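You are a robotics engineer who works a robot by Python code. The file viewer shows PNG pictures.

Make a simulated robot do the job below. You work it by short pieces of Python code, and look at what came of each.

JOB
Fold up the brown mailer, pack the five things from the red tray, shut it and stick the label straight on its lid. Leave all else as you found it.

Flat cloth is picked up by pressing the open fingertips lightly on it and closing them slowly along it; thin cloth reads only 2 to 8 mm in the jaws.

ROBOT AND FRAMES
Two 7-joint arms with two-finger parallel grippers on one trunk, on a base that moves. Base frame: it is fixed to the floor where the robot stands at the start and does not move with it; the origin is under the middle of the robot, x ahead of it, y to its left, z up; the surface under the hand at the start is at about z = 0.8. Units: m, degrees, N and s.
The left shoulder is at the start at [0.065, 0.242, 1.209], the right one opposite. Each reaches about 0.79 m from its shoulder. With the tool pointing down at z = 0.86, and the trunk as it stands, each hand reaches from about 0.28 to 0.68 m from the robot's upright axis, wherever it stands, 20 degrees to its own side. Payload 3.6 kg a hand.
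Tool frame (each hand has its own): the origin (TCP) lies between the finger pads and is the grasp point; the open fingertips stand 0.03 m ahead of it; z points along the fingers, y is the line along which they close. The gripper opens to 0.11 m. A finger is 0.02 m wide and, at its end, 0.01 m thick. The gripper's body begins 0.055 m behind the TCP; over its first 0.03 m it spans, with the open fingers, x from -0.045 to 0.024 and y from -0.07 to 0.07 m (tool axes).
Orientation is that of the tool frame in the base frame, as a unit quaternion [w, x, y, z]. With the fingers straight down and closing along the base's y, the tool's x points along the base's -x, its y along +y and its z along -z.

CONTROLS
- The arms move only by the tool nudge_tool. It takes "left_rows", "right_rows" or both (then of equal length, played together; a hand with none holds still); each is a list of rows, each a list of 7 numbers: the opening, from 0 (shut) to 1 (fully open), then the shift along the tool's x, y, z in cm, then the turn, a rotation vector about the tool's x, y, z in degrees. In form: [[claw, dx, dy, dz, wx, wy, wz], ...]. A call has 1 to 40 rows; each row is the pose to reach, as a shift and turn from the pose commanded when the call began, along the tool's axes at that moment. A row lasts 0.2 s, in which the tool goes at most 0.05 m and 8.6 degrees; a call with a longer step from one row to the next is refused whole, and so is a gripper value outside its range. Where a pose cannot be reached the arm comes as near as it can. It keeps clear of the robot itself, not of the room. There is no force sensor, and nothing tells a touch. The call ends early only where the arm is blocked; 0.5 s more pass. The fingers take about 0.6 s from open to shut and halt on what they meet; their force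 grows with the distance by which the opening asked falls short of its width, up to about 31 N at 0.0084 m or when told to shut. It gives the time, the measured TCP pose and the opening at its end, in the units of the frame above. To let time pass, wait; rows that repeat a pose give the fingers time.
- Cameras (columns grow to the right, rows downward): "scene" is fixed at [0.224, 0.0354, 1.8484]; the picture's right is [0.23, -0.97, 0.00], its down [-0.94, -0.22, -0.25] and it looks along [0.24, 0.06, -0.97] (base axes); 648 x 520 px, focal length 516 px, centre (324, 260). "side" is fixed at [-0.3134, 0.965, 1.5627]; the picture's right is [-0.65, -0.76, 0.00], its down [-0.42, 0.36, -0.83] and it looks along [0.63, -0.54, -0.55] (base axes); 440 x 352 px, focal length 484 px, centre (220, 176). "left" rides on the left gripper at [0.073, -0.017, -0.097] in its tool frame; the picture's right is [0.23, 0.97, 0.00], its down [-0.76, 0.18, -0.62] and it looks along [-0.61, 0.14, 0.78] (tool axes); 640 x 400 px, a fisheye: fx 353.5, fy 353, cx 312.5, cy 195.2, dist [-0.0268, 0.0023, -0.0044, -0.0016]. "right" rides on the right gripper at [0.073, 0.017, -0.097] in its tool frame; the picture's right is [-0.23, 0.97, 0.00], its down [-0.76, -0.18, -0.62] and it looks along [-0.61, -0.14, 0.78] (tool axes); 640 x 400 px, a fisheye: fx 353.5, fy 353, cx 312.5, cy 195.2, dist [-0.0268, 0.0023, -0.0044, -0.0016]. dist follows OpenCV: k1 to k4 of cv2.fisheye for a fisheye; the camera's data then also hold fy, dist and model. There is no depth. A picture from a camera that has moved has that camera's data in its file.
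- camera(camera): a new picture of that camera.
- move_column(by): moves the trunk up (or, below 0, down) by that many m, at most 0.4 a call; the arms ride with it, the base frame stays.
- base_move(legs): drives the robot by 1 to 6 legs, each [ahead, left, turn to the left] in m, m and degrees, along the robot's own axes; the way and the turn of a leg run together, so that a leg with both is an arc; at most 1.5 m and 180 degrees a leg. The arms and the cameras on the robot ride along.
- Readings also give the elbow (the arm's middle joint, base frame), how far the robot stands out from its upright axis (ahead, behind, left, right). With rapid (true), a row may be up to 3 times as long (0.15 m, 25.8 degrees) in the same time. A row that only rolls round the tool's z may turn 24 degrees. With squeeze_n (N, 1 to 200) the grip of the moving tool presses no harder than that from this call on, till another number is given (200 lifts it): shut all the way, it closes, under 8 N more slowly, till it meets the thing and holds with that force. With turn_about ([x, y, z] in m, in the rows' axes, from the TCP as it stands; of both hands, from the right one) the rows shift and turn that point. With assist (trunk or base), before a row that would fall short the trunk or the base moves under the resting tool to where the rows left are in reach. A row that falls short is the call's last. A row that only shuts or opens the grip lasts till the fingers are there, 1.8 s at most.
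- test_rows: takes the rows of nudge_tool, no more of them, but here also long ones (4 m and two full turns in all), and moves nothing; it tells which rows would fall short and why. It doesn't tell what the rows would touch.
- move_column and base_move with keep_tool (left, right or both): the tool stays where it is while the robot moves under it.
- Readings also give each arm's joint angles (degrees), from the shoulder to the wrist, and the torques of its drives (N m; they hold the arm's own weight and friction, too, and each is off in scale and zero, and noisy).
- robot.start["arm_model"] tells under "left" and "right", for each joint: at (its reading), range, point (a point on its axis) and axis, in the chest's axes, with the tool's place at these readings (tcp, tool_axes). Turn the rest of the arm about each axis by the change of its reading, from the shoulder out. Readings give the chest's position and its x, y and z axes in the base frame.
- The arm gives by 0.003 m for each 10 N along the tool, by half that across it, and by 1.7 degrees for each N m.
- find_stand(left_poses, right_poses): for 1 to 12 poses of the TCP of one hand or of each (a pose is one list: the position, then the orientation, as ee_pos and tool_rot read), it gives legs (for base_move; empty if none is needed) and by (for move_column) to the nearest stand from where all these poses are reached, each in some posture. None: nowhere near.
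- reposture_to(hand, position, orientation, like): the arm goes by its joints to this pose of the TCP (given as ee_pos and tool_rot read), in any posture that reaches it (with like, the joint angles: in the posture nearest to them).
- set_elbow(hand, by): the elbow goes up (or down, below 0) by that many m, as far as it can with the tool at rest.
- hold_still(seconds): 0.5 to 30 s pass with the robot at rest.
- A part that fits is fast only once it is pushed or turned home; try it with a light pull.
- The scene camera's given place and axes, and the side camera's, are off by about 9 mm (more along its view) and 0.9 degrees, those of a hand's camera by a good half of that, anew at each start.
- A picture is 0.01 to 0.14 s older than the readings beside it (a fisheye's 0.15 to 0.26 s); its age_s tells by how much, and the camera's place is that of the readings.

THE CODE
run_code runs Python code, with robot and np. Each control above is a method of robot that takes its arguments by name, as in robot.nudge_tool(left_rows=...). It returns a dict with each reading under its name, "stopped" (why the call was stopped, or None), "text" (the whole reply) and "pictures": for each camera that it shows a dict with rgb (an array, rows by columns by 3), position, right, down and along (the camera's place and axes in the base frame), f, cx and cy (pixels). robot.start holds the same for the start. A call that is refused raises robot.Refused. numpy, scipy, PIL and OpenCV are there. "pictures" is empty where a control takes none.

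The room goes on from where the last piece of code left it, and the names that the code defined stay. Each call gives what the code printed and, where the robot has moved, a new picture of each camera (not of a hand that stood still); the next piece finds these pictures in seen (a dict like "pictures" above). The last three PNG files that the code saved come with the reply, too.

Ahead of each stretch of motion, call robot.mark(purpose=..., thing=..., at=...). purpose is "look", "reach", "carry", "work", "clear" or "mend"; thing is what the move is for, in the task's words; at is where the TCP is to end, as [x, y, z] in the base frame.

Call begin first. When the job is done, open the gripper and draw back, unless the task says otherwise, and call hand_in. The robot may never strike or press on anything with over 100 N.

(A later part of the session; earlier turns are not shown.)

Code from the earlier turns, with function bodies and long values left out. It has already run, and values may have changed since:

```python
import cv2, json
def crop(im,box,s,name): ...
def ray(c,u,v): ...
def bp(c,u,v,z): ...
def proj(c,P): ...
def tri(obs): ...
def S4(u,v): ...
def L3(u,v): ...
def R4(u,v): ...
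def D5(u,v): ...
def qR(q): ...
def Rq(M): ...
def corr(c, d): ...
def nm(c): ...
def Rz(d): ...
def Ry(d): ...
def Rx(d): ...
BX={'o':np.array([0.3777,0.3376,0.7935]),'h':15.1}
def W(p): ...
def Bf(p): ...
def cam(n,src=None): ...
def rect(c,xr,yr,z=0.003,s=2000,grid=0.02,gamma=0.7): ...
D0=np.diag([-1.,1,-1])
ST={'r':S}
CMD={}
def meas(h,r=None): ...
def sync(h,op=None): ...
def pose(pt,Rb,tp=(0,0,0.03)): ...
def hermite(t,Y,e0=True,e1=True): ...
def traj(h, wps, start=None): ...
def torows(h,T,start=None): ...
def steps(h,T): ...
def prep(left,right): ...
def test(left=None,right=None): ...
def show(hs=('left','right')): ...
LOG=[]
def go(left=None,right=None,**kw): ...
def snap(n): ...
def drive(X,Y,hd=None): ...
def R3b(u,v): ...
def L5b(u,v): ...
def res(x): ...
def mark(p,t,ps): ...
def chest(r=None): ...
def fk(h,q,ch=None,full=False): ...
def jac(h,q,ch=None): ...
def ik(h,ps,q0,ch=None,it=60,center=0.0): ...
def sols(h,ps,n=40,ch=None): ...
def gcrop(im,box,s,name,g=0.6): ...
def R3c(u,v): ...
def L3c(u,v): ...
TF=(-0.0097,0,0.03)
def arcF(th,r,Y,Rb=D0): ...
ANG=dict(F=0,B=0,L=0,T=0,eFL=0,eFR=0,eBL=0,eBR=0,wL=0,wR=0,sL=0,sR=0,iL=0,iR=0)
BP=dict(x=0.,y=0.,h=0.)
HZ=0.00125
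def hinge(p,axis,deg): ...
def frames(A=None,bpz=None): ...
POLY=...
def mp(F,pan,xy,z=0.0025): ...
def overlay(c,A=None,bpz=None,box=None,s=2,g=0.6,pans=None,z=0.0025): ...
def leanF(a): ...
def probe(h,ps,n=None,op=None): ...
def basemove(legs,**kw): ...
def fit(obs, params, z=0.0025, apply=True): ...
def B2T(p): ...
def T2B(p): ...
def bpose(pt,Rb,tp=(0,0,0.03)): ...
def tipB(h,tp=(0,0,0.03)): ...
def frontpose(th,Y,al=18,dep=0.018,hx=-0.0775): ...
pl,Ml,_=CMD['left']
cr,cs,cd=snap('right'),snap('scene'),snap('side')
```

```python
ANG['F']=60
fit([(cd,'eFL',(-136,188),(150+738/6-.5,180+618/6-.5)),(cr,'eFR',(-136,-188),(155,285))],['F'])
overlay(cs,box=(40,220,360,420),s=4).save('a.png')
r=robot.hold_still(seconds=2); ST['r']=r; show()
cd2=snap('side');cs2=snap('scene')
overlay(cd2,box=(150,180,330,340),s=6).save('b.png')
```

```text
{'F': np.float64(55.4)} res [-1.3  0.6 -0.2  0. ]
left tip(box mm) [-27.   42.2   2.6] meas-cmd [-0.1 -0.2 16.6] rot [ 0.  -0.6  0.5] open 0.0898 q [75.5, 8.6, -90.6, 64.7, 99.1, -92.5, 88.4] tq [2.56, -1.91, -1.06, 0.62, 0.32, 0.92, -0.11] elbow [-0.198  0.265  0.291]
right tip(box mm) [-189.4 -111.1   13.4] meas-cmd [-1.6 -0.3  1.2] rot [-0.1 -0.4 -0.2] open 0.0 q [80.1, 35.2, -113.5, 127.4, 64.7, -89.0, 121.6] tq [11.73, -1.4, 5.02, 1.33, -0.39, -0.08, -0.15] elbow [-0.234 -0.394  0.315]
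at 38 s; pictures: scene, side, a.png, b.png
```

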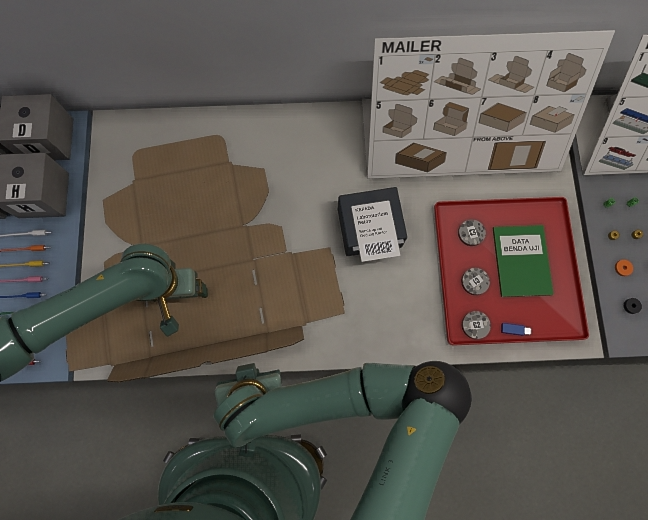

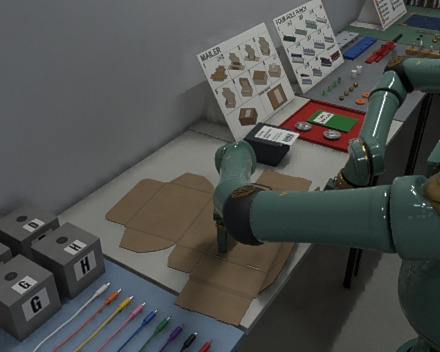

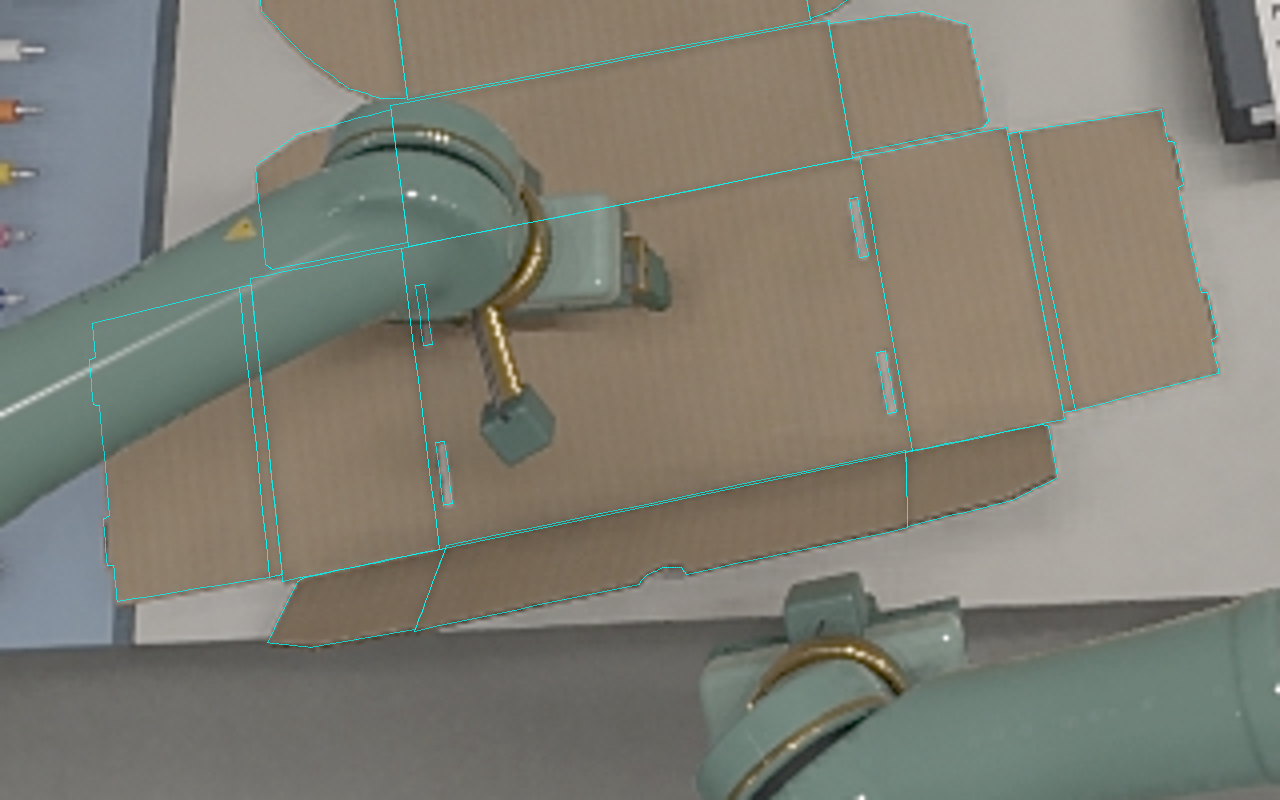

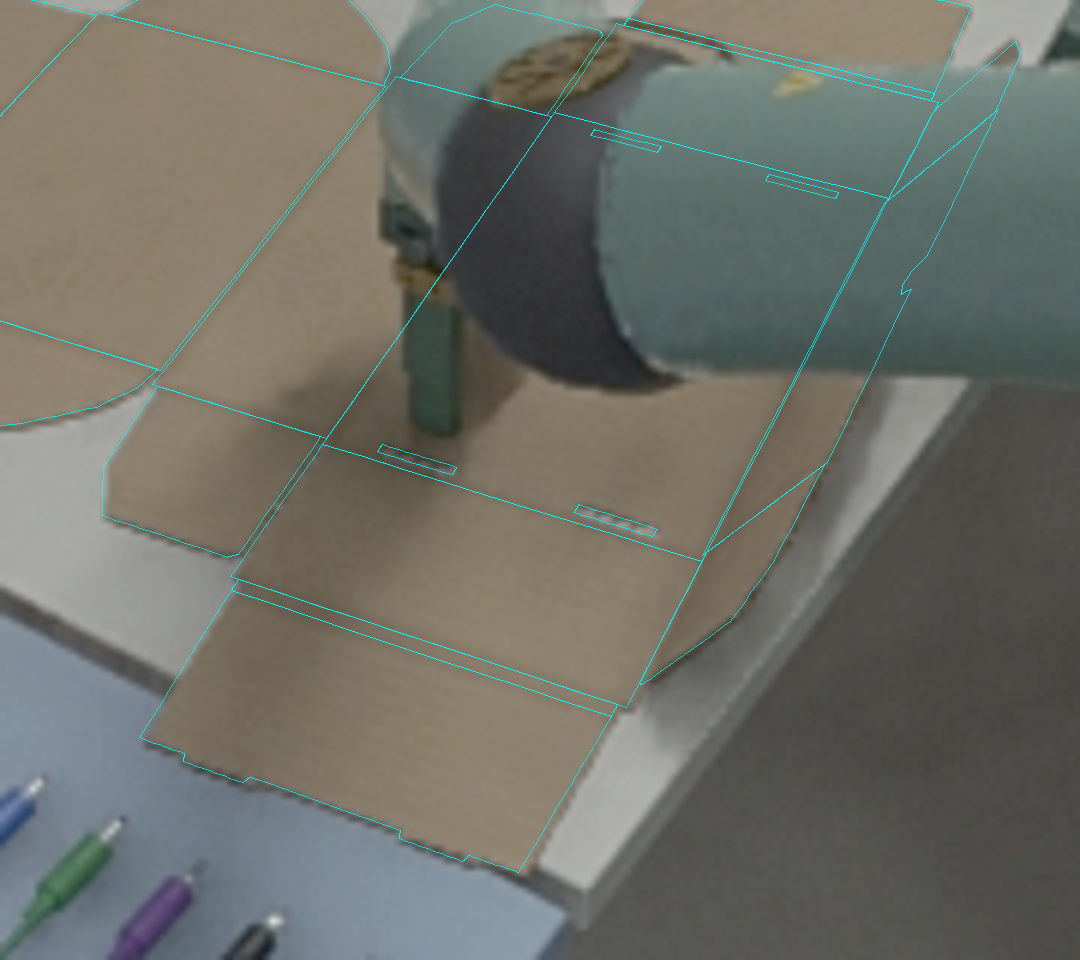

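```python
Rw=[(3,frontpose(52,-0.085),0)]+[(1,frontpose(a,-0.09),0) for a in (64,76,88,100,112,124,136,146)]+[(2,frontpose(155,-0.09),0)]
test(None,Rw)
mark('work','front wall of the mailer',Rw[-1][1])
go(right=Rw); print(tipB('right',TF))
cs=snap('scene');cd=snap('side')
overlay(cs,A={'F':150},box=(40,220,360,420),s=4).save('a.png')
```

```text
right rows 13 max step [0.017 0.   ]
every row is in reach
left tip(box mm) [-27.1  42.1   2.6] meas-cmd [-0.1 -0.3 16.6] rot [ 0.  -0.7  0.4] open 0.0898 q [75.4, 8.5, -90.6, 64.5, 98.8, -92.2, 88.1] tq [1.91, -2.42, -1.42, 1.85, 1.14, 0.76, -0.11] elbow [-0.197  0.264  0.289]
right tip(box mm) [ -75.9 -101.3   31.7] meas-cmd [-4.9 -0.4  9.9] rot [-0.1 -0.6 -0.2] open 0.0 q [84.8, 30.9, -107.1, 106.5, 75.3, -78.1, 99.5] tq [11.39, -2.03, 4.1, -4.57, -1.15, 0.18, -0.17] elbow [-0.213 -0.373  0.34 ]
[-29.4053 -89.5334  34.7537]
at 42 s; pictures: scene, right, side, a.png
```

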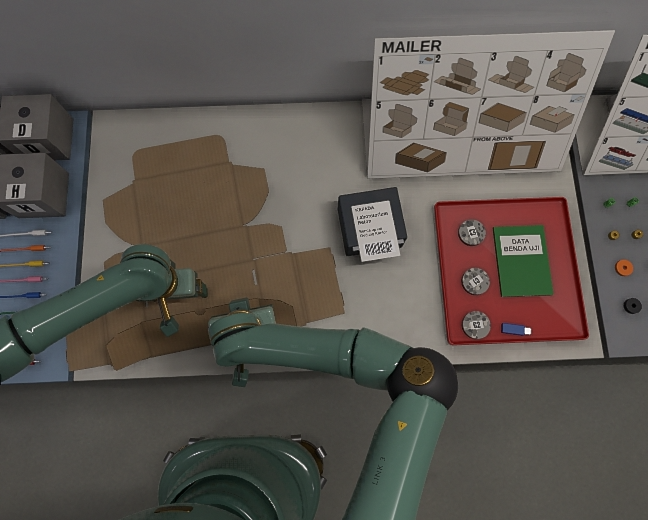

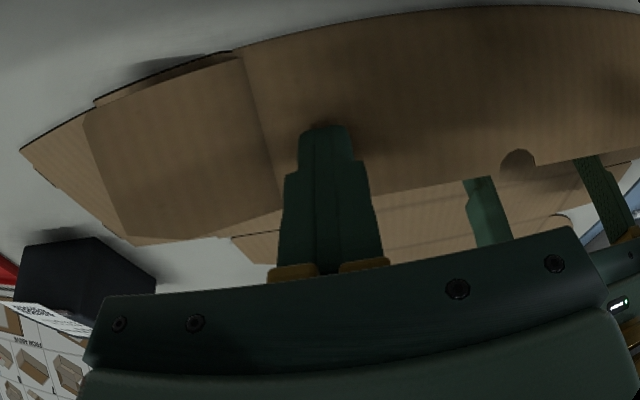

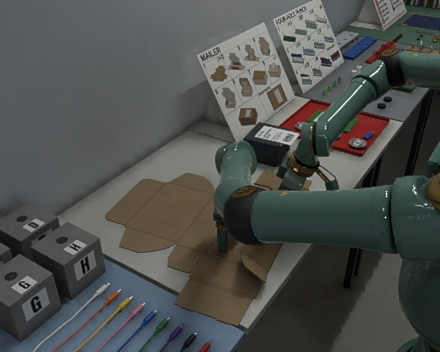

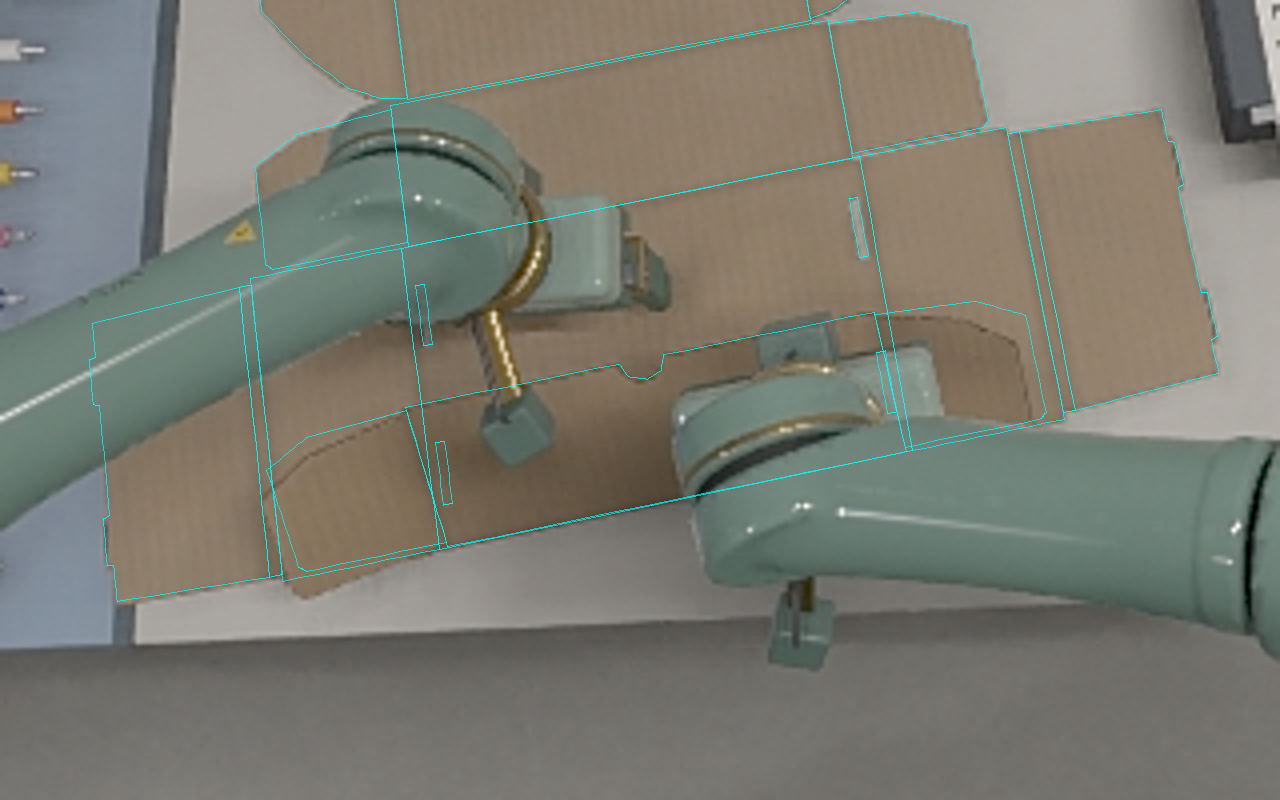

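```python
mark('clear','front wall of the mailer',frontpose(55,-0.1))
go(right=[(1,frontpose(a,-0.09),0) for a in (146,134,120,106,92,78)]+[(3,frontpose(55,-0.095),0)]); print(tipB('right',TF))
cr,cs,cd=snap('right'),snap('scene'),snap('side')
overlay(cs,A={'F':75},box=(40,220,360,420),s=4).save('a.png');overlay(cr,A={'F':75},s=2,g=0.5).save('b.png')
```

```text
left tip(box mm) [-26.9  42.1   2.6] meas-cmd [ 0.  -0.3 16.6] rot [-0.1 -0.6  0.4] open 0.0898 q [75.5, 8.6, -90.6, 64.7, 99.0, -92.5, 88.4] tq [2.55, -1.95, -1.22, 0.48, 0.32, 0.84, -0.09] elbow [-0.195  0.264  0.293]
right tip(box mm) [-162.3 -122.5   46.5] meas-cmd [-2.1 -1.3  4. ] rot [-0.1 -0.4 -0. ] open 0.0 q [84.9, 38.2, -110.5, 127.1, 71.1, -87.4, 115.3] tq [11.9, -1.63, 5.03, 1.45, -0.36, -0.15, -0.18] elbow [-0.236 -0.41   0.342]
[-118.0783  -95.886    49.5802]
at 44 s; pictures: scene, right, side, a.png, b.png
```

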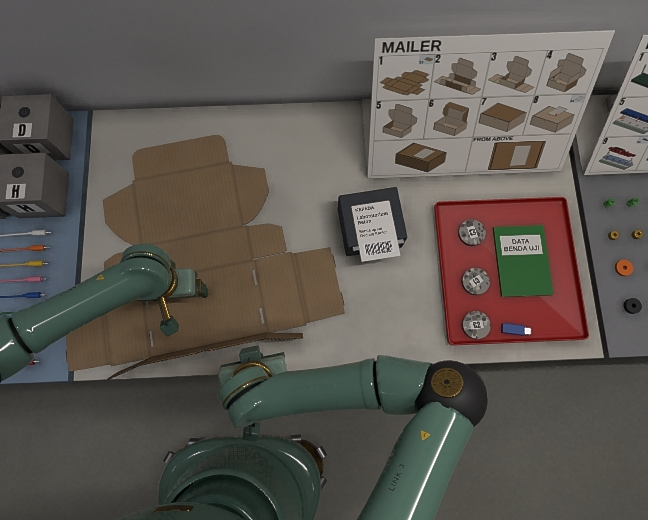

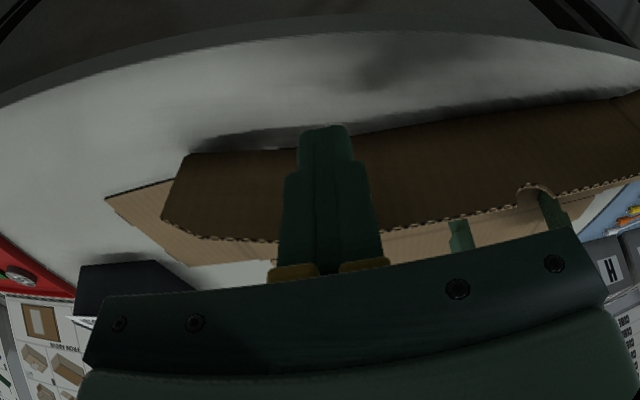

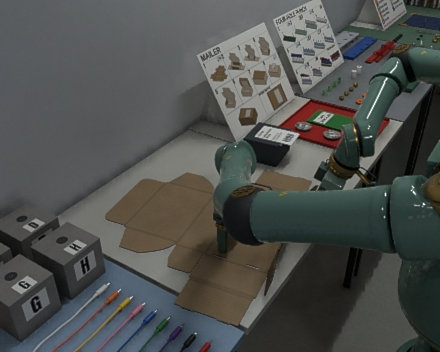

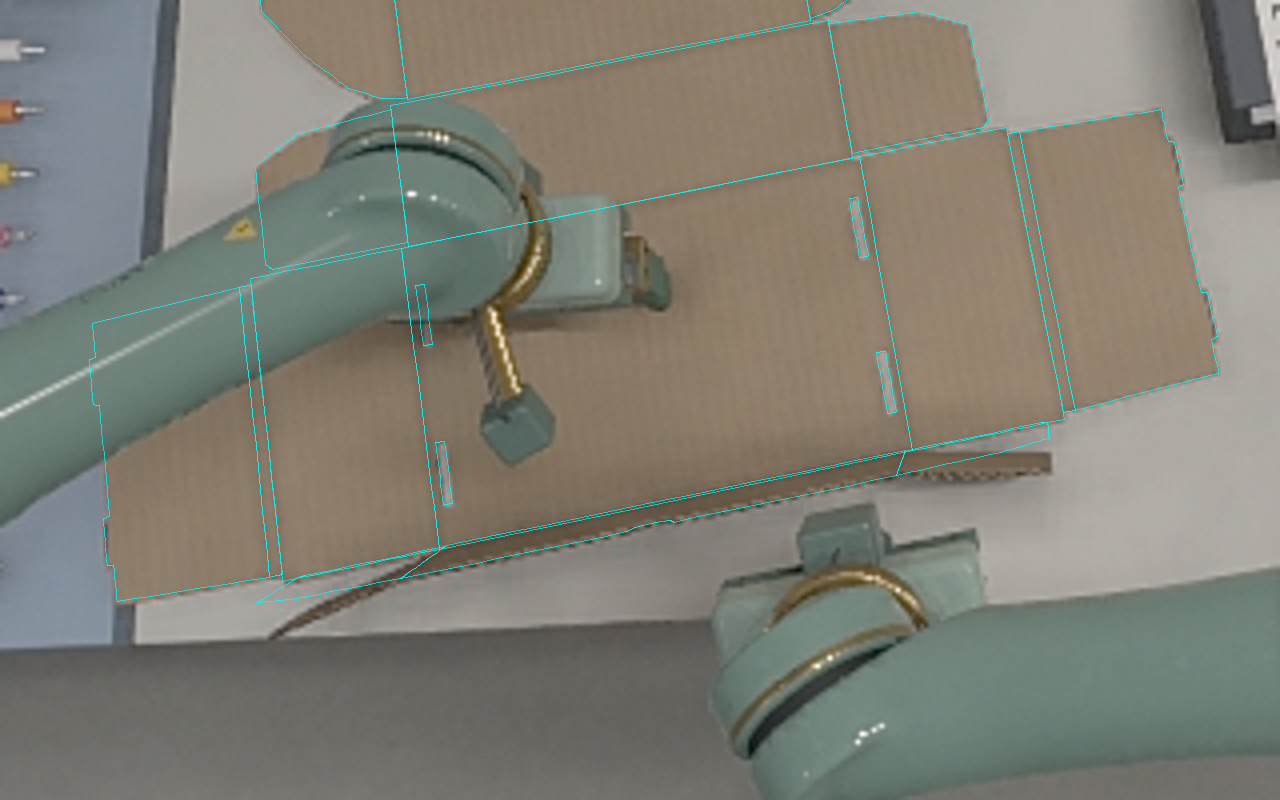

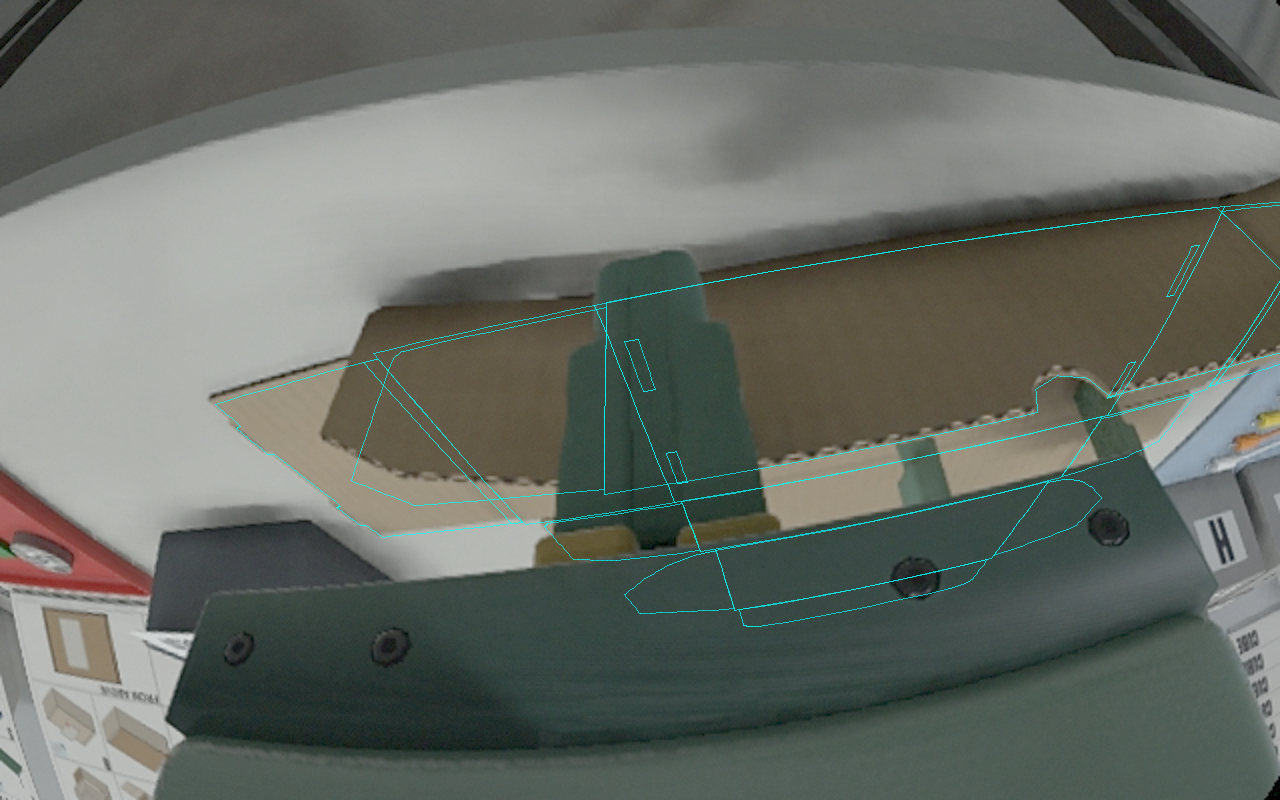

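```python
ANG.update(F=75,eFL=-14,eFR=-14)
fit([(cr,'F',(-153.5,-11),(518,206)),(cr,'F',(-153.5,11),(555,198.5)),(cr,'eFR',(-136,-188),(161,219)),(cr,'eFR',(-83,-188),(185,156)),(cs,'eFR',(-83,-188),(40+1050/4-.5,220+454/4-.5)),(cs,'eFL',(-136,188),(40+272/4-.5,220+637/4-.5))],['F','eFL','eFR'])
pk=cam('scene'); pk['name']='scene'
A0=dict(ANG); ANG['F']=145
def s4(u,v): return (40+u/4-.5,220+v/4-.5)
fit([(cs,'eFR',(-136,-188),s4(1019,343)),(cs,'eFR',(-148.5,-165),s4(967,320)),(cs,'eFL',(-136,188),s4(264,495)),(cs,'eFL',(-83,188),s4(298,595)),(cs,'F',(-153.5,115.5),s4(403,413)),(cs,'F',(-153.5,-11),s4(663,358))],['F','eFL','eFR'])
ANG.update(A0)
for r in LOG:
    q=r['right_joint angles'];J,P,M,pts=jac('right',q,chest(r))
    tip=P+M[:,2]*0.03; _,_,pts,ax=fk('right',q,chest(r),True); Jt=np.cross(ax,tip-pts)@Rz(BX['h'])
    print(r['time'],np.round(T2B(Bf(tip))*1000),r['right_joint torques'][3:6],np.round(Jt[3:6],2).tolist())
```

```text
{'F': np.float64(75.3), 'eFL': np.float64(-14.1), 'eFR': np.float64(-14.4)} res [ 0.2  0.6 -0.6 -0.3  1.7 -1.7  2.2  0.8  0.3  1.1 -0.9  0.3]
{'F': np.float64(147.9), 'eFL': np.float64(-24.0), 'eFR': np.float64(-24.5)} res [-0.4 -0.1  0.5  0.1 -1.1  0.7 -1.1 -0.   0.3 -0.8 -0.  -0.2]
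5.4 [-125.   -8.   17.] [1.18, -0.23, 0.13] [[-0.34, 0.05, 0.12], [-0.2, -0.07, -0.0], [-0.14, 0.13, -0.0]]
12.0 [-124.   -9.   17.] [0.77, -0.08, 0.05] [[-0.34, 0.05, 0.12], [-0.2, -0.07, -0.0], [-0.14, 0.13, -0.0]]
13.2 [-120.   -9.   -0.] [-0.8, -0.32, 0.53] [[-0.34, 0.07, 0.12], [-0.2, -0.06, -0.0], [-0.13, 0.14, -0.0]]
14.7 [-115.  -10.    1.] [-2.82, -1.88, -0.88] [[-0.34, 0.08, 0.12], [-0.2, -0.05, 0.0], [-0.12, 0.14, 0.0]]
17.6 [-95. -13.  49.] [0.26, -0.1, -0.05] [[-0.34, 0.05, 0.09], [-0.21, -0.05, -0.0], [-0.12, 0.14, -0.0]]
18.1 [-94. -13.  48.] [0.45, -0.07, 0.06] [[-0.34, 0.05, 0.09], [-0.21, -0.05, -0.0], [-0.12, 0.14, -0.0]]
20.1 [-119.  -10.   47.] [0.11, -0.13, 0.1] [[-0.34, 0.05, 0.09], [-0.21, -0.05, -0.0], [-0.12, 0.14, -0.0]]
23.5 [-155.  -84.   40.] [0.78, -0.14, 0.08] [[-0.33, 0.09, 0.12], [-0.21, -0.04, -0.0], [-0.12, 0.15, -0.0]]
24.5 [-214.  -74.   39.] [0.93, -0.03, 0.13] [[-0.33, 0.09, 0.12], [-0.21, -0.04, 0.0], [-0.12, 0.15, -0.0]]
30.2 [-97. -75.  54.] [-1.32, -1.19, -0.38] [[-0.33, 0.17, 0.07], [-0.2, -0.03, -0.07], [-0.1, 0.16, -0.03]]
32.5 [-62. -74.  51.] [-1.16, -0.98, -0.16] [[-0.33, 0.2, 0.06], [-0.2, -0.01, -0.06], [-0.08, 0.17, -0.02]]
34.5 [-105.  -79.   54.] [-0.46, -0.58, -0.08] [[-0.34, 0.17, 0.08], [-0.2, -0.03, -0.07], [-0.1, 0.16, -0.02]]
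36.3 [-153.  -80.   14.] [1.55, -0.44, -0.19] [[-0.33, 0.19, 0.12], [-0.19, -0.05, -0.07], [-0.12, 0.14, -0.03]]
41.4 [-39. -88.  31.] [-4.57, -1.15, 0.18] [[-0.32, 0.24, 0.06], [-0.19, 0.01, -0.06], [-0.06, 0.18, -0.01]]
44.0 [-127.  -95.   44.] [1.45, -0.36, -0.15] [[-0.33, 0.19, 0.1], [-0.2, -0.03, -0.07], [-0.11, 0.16, -0.03]]
at 44 s; pictures: none, as the robot has not moved
```

```python
from matplotlib.path import Path as MPath
def samples(step=5):
    out={}
    for k,pl in POLY.items():
        a=np.array(pl,float);pts=[np.linspace(p,q,max(2,int(np.linalg.norm(q-p)/3)+1)) for p,q in zip(a,np.roll(a,-1,0))]
        g=np.array([(u,v) for u in np.arange(a[:,0].min(),a[:,0].max(),step) for v in np.arange(a[:,1].min(),a[:,1].max(),step)])
        pts.append(g[MPath(a).contains_points(g)]); p=np.concatenate(pts)/1e3
        out[k]=np.c_[p,np.full(len(p),HZ),np.ones(len(p))]
    return out
SM=samples()
def handboxes(h,op):
    o=op*0.055; s=-1 if h=='left' else 1; B={}
    for n,g in(('f+',1),('f-',-1)):
        def yy(a,b): return sorted([g*a,g*b])
        B[n+'tip']=([-.01,.01],yy(o,o+.010),[0,.03]); B[n]=([-.011,.011],yy(o,o+.017),[-.055,0])
    B['body']=([-.045,.024],[-.066,.066],[-.125,-.055]);B['wrist']=([-.048,.048],[-.048,.048],[-.24,-.125])
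    B['cam']=([.058,.102],[s*.019-.022,s*.019+.022],[-.128,-.082])
    return B
def sdbox(P,b):
    b=np.array(b);c=b.mean(1);e=(b[:,1]-b[:,0])/2;q=abs(P-c)-e
    return np.linalg.norm(np.maximum(q,0),axis=1)+np.minimum(q.max(1),0)
def handpts(h,op):
    out=[]
    for k,b in handboxes(h,op).items():
        g=np.stack(np.meshgrid(*[np.linspace(a[0],a[1],max(2,int((a[1]-a[0])/0.012)+1)) for a in b]),-1).reshape(-1,3)
        if k=='wrist': g=g[np.hypot(g[:,0],g[:,1])<0.052]
        out.append(g)
    return np.concatenate(out)
OBST={'dispenser':([0.01,0.19],[-0.41,-0.27],[0,0.095]),'cubes':([0.14,0.42],[0.285,0.6],[0,0.095]),'table':([-0.19,0.4],[-1.2,0.3],[-0.03,0]),'cables':([-0.19,0.4],[0.3,1],[-0.03,0.01]),'tray':([-0.15,0.16],[-0.78,-0.49],[0,0.025]),'card':([0.21,0.42],[-0.8,-0.34],[0,0.3])}
def clear(h,ps,op,A=None,bpz=None,thr=0.012,other=None,Fr=None):
    F=Fr or frames(A,bpz);p,M=ps[0],ps[1];out=[]
    B=handboxes(h,op)
    for k in POLY:
        P=(W((SM[k]@F[k].T)[:,:3])-p)@M
        for n,b in B.items():
            d=sdbox(P,b).min()-HZ
            if d<thr: out.append(f'{n}/{k}:{d*1000:.0f}')
    HP=handpts(h,op)@M.T+p
    for n,b in OBST.items():
        d=sdbox(Bf(HP),b).min()
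        if d<thr+0.005: out.append(f'{n}:{d*1000:.0f}')
    if other is not None:
        oh='left' if h=='right' else 'right';P=(HP-other[0])@other[1]
        d=min(sdbox(P,b).min() for b in handboxes(oh,other[2]).values())
        if d<0.04: out.append(f'hand:{d*1000:.0f}')
    return out
def earpose(wall,side,ang,wang,r=0.055,hh=0.022,off=0.012,lean=25,Rb=None):
    # closed fingertips behind the ear's outer face
    s=1 if side=='L' else -1; g=-1 if wall=='F' else 1
    w=np.radians(wang);up=np.array([g*np.cos(w),0,np.sin(w)]);inn=np.array([-g*np.sin(w),0,np.cos(w)]);lat=np.array([0,s,0.])
    a=np.radians(ang);d=lat*np.cos(a)+inn*np.sin(a);n=lat*np.sin(a)-inn*np.cos(a)
    p=np.array([g*0.0775,s*0.1155,HZ])+up*hh+d*r+n*off
    if Rb is None: Rb=Ry(g*(90-wang))@Rx(-s*lean)@D0
    return bpose(p,Rb)
sync('right',0.0)
for a in(-25,0,30,60,90,120,150,160):
    print(a,clear('right',earpose('F','R',a,78),0,{'F':78,'eFR':max(a,-14)},other=CMD['left']))
Rw=[(6,earpose('F','R',-28,76,r=0.058),0)]+[(2,earpose('F','R',a,80),0) for a in(0,30,60,85)]+[(2,earpose('F','R',108,76),0)]
for p in traj('right',Rw)[:6]: print(clear('right',p,0))
test(None,Rw+[(2,earpose('F','R',a,72),0) for a in(135,160)])
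```

```text
Traceback (most recent call last):
  File "code35", line 2, in <module>
    from matplotlib.path import Path as MPath
ModuleNotFoundError: No module named 'matplotlib'
at 44 s; pictures: none, as the robot has not moved
```

```python
def samples(step=5):
    out={}
    for k,pl in POLY.items():
        a=np.array(pl,float);pts=[np.linspace(p,q,max(2,int(np.linalg.norm(q-p)/3)+1)) for p,q in zip(a,np.roll(a,-1,0))]
        g=[(u,v) for u in np.arange(a[:,0].min(),a[:,0].max(),step) for v in np.arange(a[:,1].min(),a[:,1].max(),step)]
        g=np.array([q for q in g if cv2.pointPolygonTest(a.astype(np.float32),(float(q[0]),float(q[1])),False)>=0])
        pts.append(g); p=np.concatenate(pts)/1e3
        out[k]=np.c_[p,np.full(len(p),HZ),np.ones(len(p))]
    return out
SM=samples()
def handboxes(h,op):
    o=op*0.055; s=-1 if h=='left' else 1; B={}
    for n,g in(('f+',1),('f-',-1)):
        def yy(a,b): return sorted([g*a,g*b])
        B[n+'tip']=([-.01,.01],yy(o,o+.010),[0,.03]); B[n]=([-.011,.011],yy(o,o+.017),[-.055,0])
    B['body']=([-.045,.024],[-.066,.066],[-.125,-.055]);B['wrist']=([-.048,.048],[-.048,.048],[-.24,-.125])
    B['cam']=([.058,.102],[s*.019-.022,s*.019+.022],[-.128,-.082])
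    return B
def sdbox(P,b):
    b=np.array(b);c=b.mean(1);e=(b[:,1]-b[:,0])/2;q=abs(P-c)-e
    return np.linalg.norm(np.maximum(q,0),axis=1)+np.minimum(q.max(1),0)
def handpts(h,op):
    out=[]
    for k,b in handboxes(h,op).items():
        g=np.stack(np.meshgrid(*[np.linspace(a[0],a[1],max(2,int((a[1]-a[0])/0.012)+1)) for a in b]),-1).reshape(-1,3)
        if k=='wrist': g=g[np.hypot(g[:,0],g[:,1])<0.052]
        out.append(g)
    return np.concatenate(out)
OBST={'dispenser':([0.01,0.19],[-0.41,-0.27],[0,0.095]),'cubes':([0.14,0.42],[0.285,0.6],[0,0.095]),'table':([-0.19,0.4],[-1.2,0.3],[-0.03,0]),'cables':([-0.19,0.4],[0.3,1],[-0.03,0.01]),'tray':([-0.15,0.16],[-0.78,-0.49],[0,0.025]),'card':([0.21,0.42],[-0.8,-0.34],[0,0.3])}
def clear(h,ps,op,A=None,bpz=None,thr=0.012,other=None,Fr=None):
    F=Fr or frames(A,bpz);p,M=ps[0],ps[1];out=[]
    B=handboxes(h,op)
    for k in POLY:
        P=(W((SM[k]@F[k].T)[:,:3])-p)@M
        for n,b in B.items():
            d=sdbox(P,b).min()-HZ
            if d<thr: out.append(f'{n}/{k}:{d*1000:.0f}')
    HP=handpts(h,op)@M.T+p
    for n,b in OBST.items():
        d=sdbox(Bf(HP),b).min()
        if d<thr+0.005: out.append(f'{n}:{d*1000:.0f}')
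    if other is not None:
        oh='left' if h=='right' else 'right';P=(HP-other[0])@other[1]
        d=min(sdbox(P,b).min() for b in handboxes(oh,other[2]).values())
        if d<0.04: out.append(f'hand:{d*1000:.0f}')
    return out
def earpose(wall,side,ang,wang,r=0.055,hh=0.022,off=0.012,lean=25,Rb=None):
    s=1 if side=='L' else -1; g=-1 if wall=='F' else 1
    w=np.radians(wang);up=np.array([g*np.cos(w),0,np.sin(w)]);inn=np.array([-g*np.sin(w),0,np.cos(w)]);lat=np.array([0,s,0.])
    a=np.radians(ang);d=lat*np.cos(a)+inn*np.sin(a);n=lat*np.sin(a)-inn*np.cos(a)
    p=np.array([g*0.0775,s*0.1155,HZ])+up*hh+d*r+n*off
    if Rb is None: Rb=Ry(g*(90-wang))@Rx(-s*lean)@D0
    return bpose(p,Rb)
sync('right',0.0)
for a in(-25,0,30,60,90,120,150,160):
    print(a,clear('right',earpose('F','R',a,78),0,{'F':78,'eFR':max(a,-14)},other=CMD['left']))
Rw=[(6,earpose('F','R',-28,76,r=0.058),0)]+[(2,earpose('F','R',a,80),0) for a in(0,30,60,85)]+[(2,earpose('F','R',108,76),0)]
for p in traj('right',Rw)[:6]: print(clear('right',p,0))
test(None,Rw+[(2,earpose('F','R',a,72),0) for a in(135,160)])
```

```text
-25 ['f+tip/eFR:8', 'f+/eFR:6', 'f-tip/eFR:6', 'f-/eFR:4', 'table:9']
0 ['f+tip/eFR:1', 'f+/eFR:-0', 'f-tip/eFR:1', 'f-/eFR:-0', 'table:14']
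30 ['f+tip/eFR:-1', 'f+/eFR:1', 'f-tip/eFR:3', 'f-/eFR:8']
60 ['f+tip/eFR:0', 'f+/eFR:3', 'f-tip/eFR:6']
90 ['f+tip/eFR:2', 'f+/eFR:8', 'f-tip/eFR:11']
120 ['f+tip/eFR:0', 'f+/eFR:3', 'f-tip/eFR:6']
150 ['f+tip/eFR:-1', 'f+/eFR:1', 'f-tip/eFR:3', 'f-/eFR:8', 'hand:40']
160 ['f+tip/eFR:-1', 'f+/eFR:-0', 'f-tip/eFR:2', 'f-/eFR:5']
[]
[]
[]
['table:16']
['table:9']
['f+tip/eFR:11', 'f+/eFR:8', 'f-tip/eFR:8', 'f-/eFR:7', 'table:7']
right rows 20 max step [0.02  6.062]
every row is in reach
at 44 s; pictures: scene, side
```

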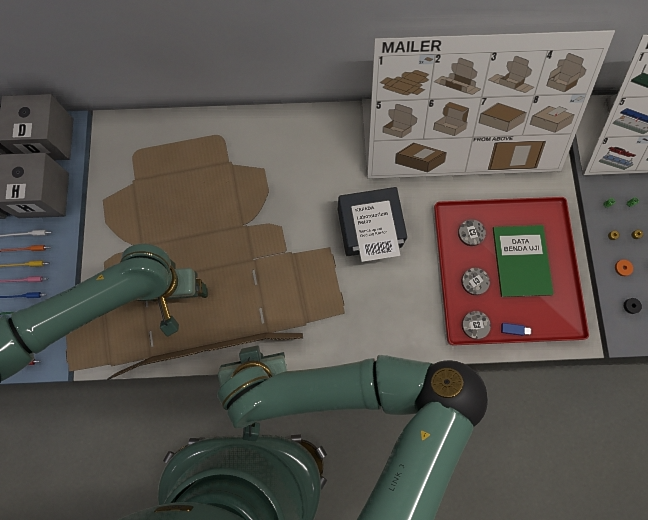

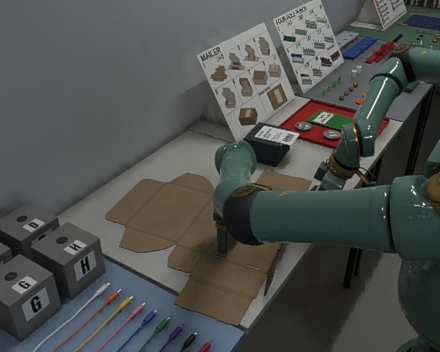

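```python
mark('work','front right ear of the mailer',Rw[-1][1])
go(right=Rw+[(3,earpose('F','R',82,76),0)])
cr,cs=snap('right'),snap('scene')
overlay(cr,A={'F':75,'eFR':82},s=2,g=0.5).save('b.png')
```

```text
left tip(box mm) [-27.   42.    2.6] meas-cmd [-0.  -0.4 16.6] rot [-0.1 -0.6  0.4] open 0.0898 q [75.6, 8.7, -90.6, 65.0, 99.2, -92.6, 88.5] tq [2.6, -1.87, -1.32, 0.44, 0.25, 0.93, -0.13] elbow [-0.198  0.265  0.293]
right tip(box mm) [ -61.8 -142.2   32.4] meas-cmd [-0.4  2.7 -3. ] rot [0.2 0.1 0.2] open 0.0 q [86.9, 46.0, -109.8, 98.2, 102.1, -43.6, 46.2] tq [14.36, -1.35, 6.89, -0.71, 0.14, 0.45, -0.14] elbow [-0.255 -0.441  0.357]
at 48 s; pictures: scene, right, side, b.png
```

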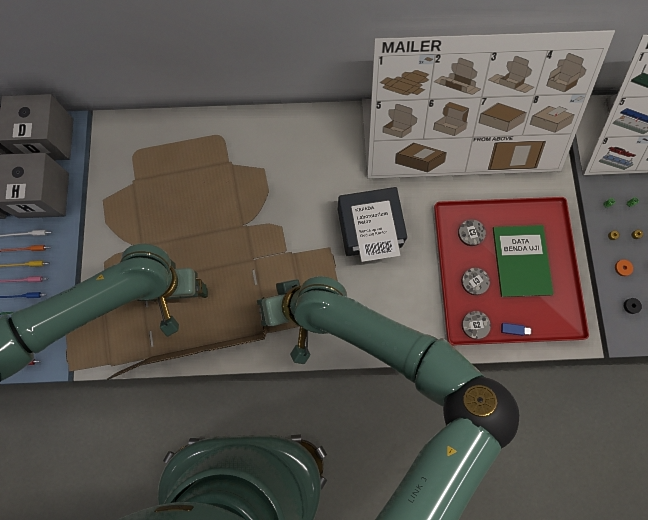

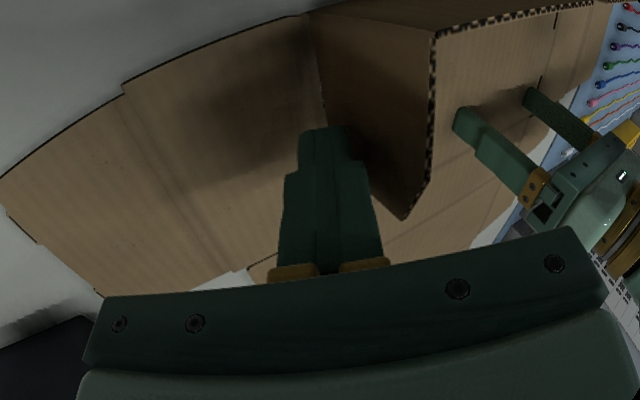

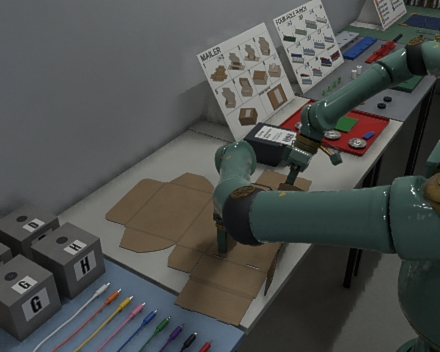

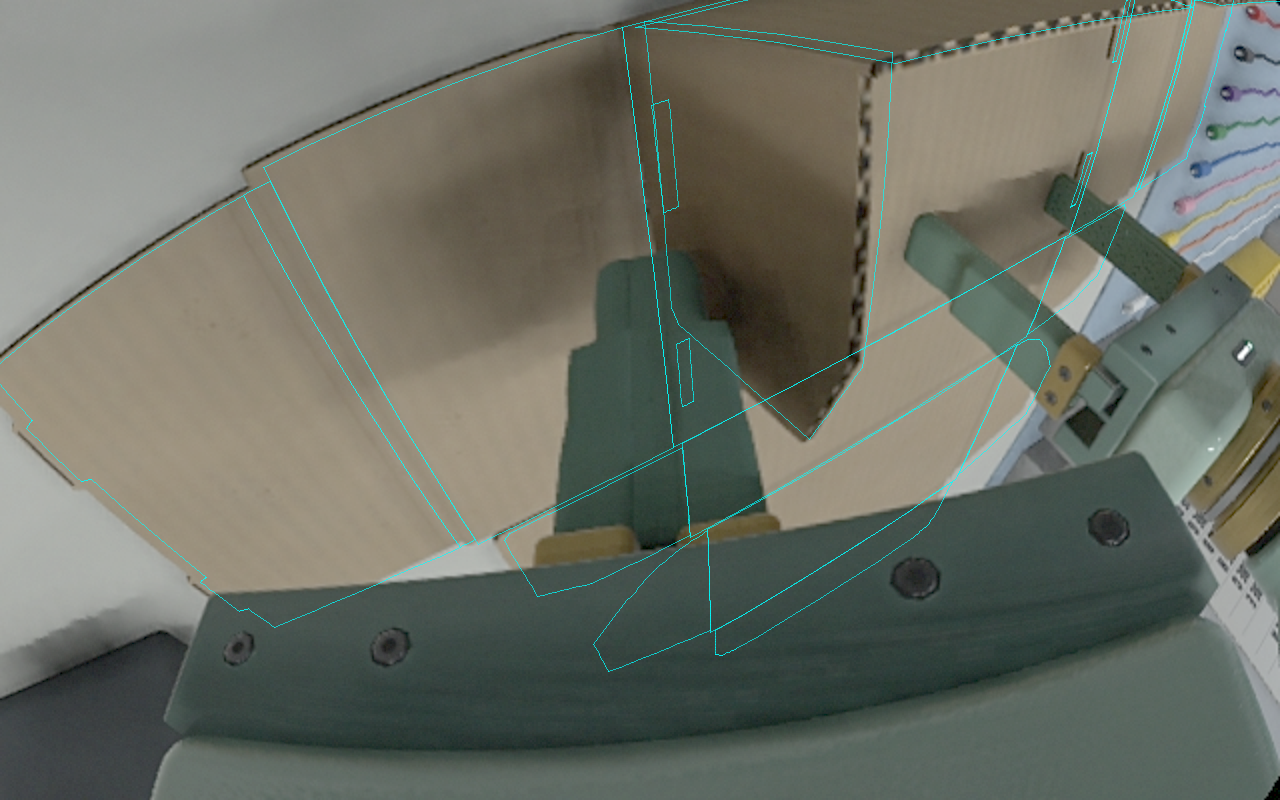

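```python
CMD['right'][0]=CMD['right'][0]+Rz(BX['h'])@np.array([0.0005,0.0015,-0.0035])
BP['y']-=0.0015
Rw=[(2,earpose('F','R',a,75),0) for a in(108,135)]+[(3,earpose('F','R',158,72),0)]
go(right=Rw)
cr=snap('right'); overlay(cr,A={'F':72,'eFR':158},s=2,g=0.5).save('a.png')
mark('clear','front right ear of the mailer',earpose('F','R',60,75,hh=0.04))
go(right=[(2,earpose('F','R',135,75),0),(2,earpose('F','R',100,75),0),(3,earpose('F','R',55,75,hh=0.04),0)])
cr=snap('right'); overlay(cr,A={'F':75,'eFR':80},s=2,g=0.5).save('b.png')
```

```text
left tip(box mm) [-27.   42.    2.6] meas-cmd [-0.  -0.4 16.6] rot [-0.1 -0.6  0.4] open 0.0898 q [75.5, 8.5, -90.6, 64.7, 99.0, -92.4, 88.3] tq [2.49, -2.5, -1.29, 0.29, 0.29, 0.84, -0.11] elbow [-0.198  0.264  0.292]
right tip(box mm) [-95.  -84.6  33.9] meas-cmd [-0.3  0.6  1.9] rot [ 0.3 -0.1  0.1] open 0.0 q [86.2, 41.9, -111.9, 108.0, 77.6, -40.5, 71.4] tq [12.99, -1.56, 5.7, -0.2, -0.01, 0.55, -0.26] elbow [-0.245 -0.425  0.351]
left tip(box mm) [-27.   42.    2.6] meas-cmd [-0.  -0.4 16.6] rot [-0.1 -0.6  0.4] open 0.0898 q [75.3, 8.4, -90.6, 64.3, 98.9, -92.2, 88.0] tq [2.64, -1.91, -1.45, 0.67, 0.35, 0.83, -0.09] elbow [-0.2    0.263  0.291]
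right tip(box mm) [ -77.1 -171.5   50.6] meas-cmd [-0.3 -0.2  0.8] rot [0.2 0.2 0.1] open 0.0 q [89.9, 52.4, -112.0, 103.9, 102.3, -43.0, 44.5] tq [13.7, -1.54, 5.99, -1.33, 0.12, 0.33, -0.16] elbow [-0.281 -0.471  0.373]
at 52 s; pictures: scene, right, side, a.png, b.png
```

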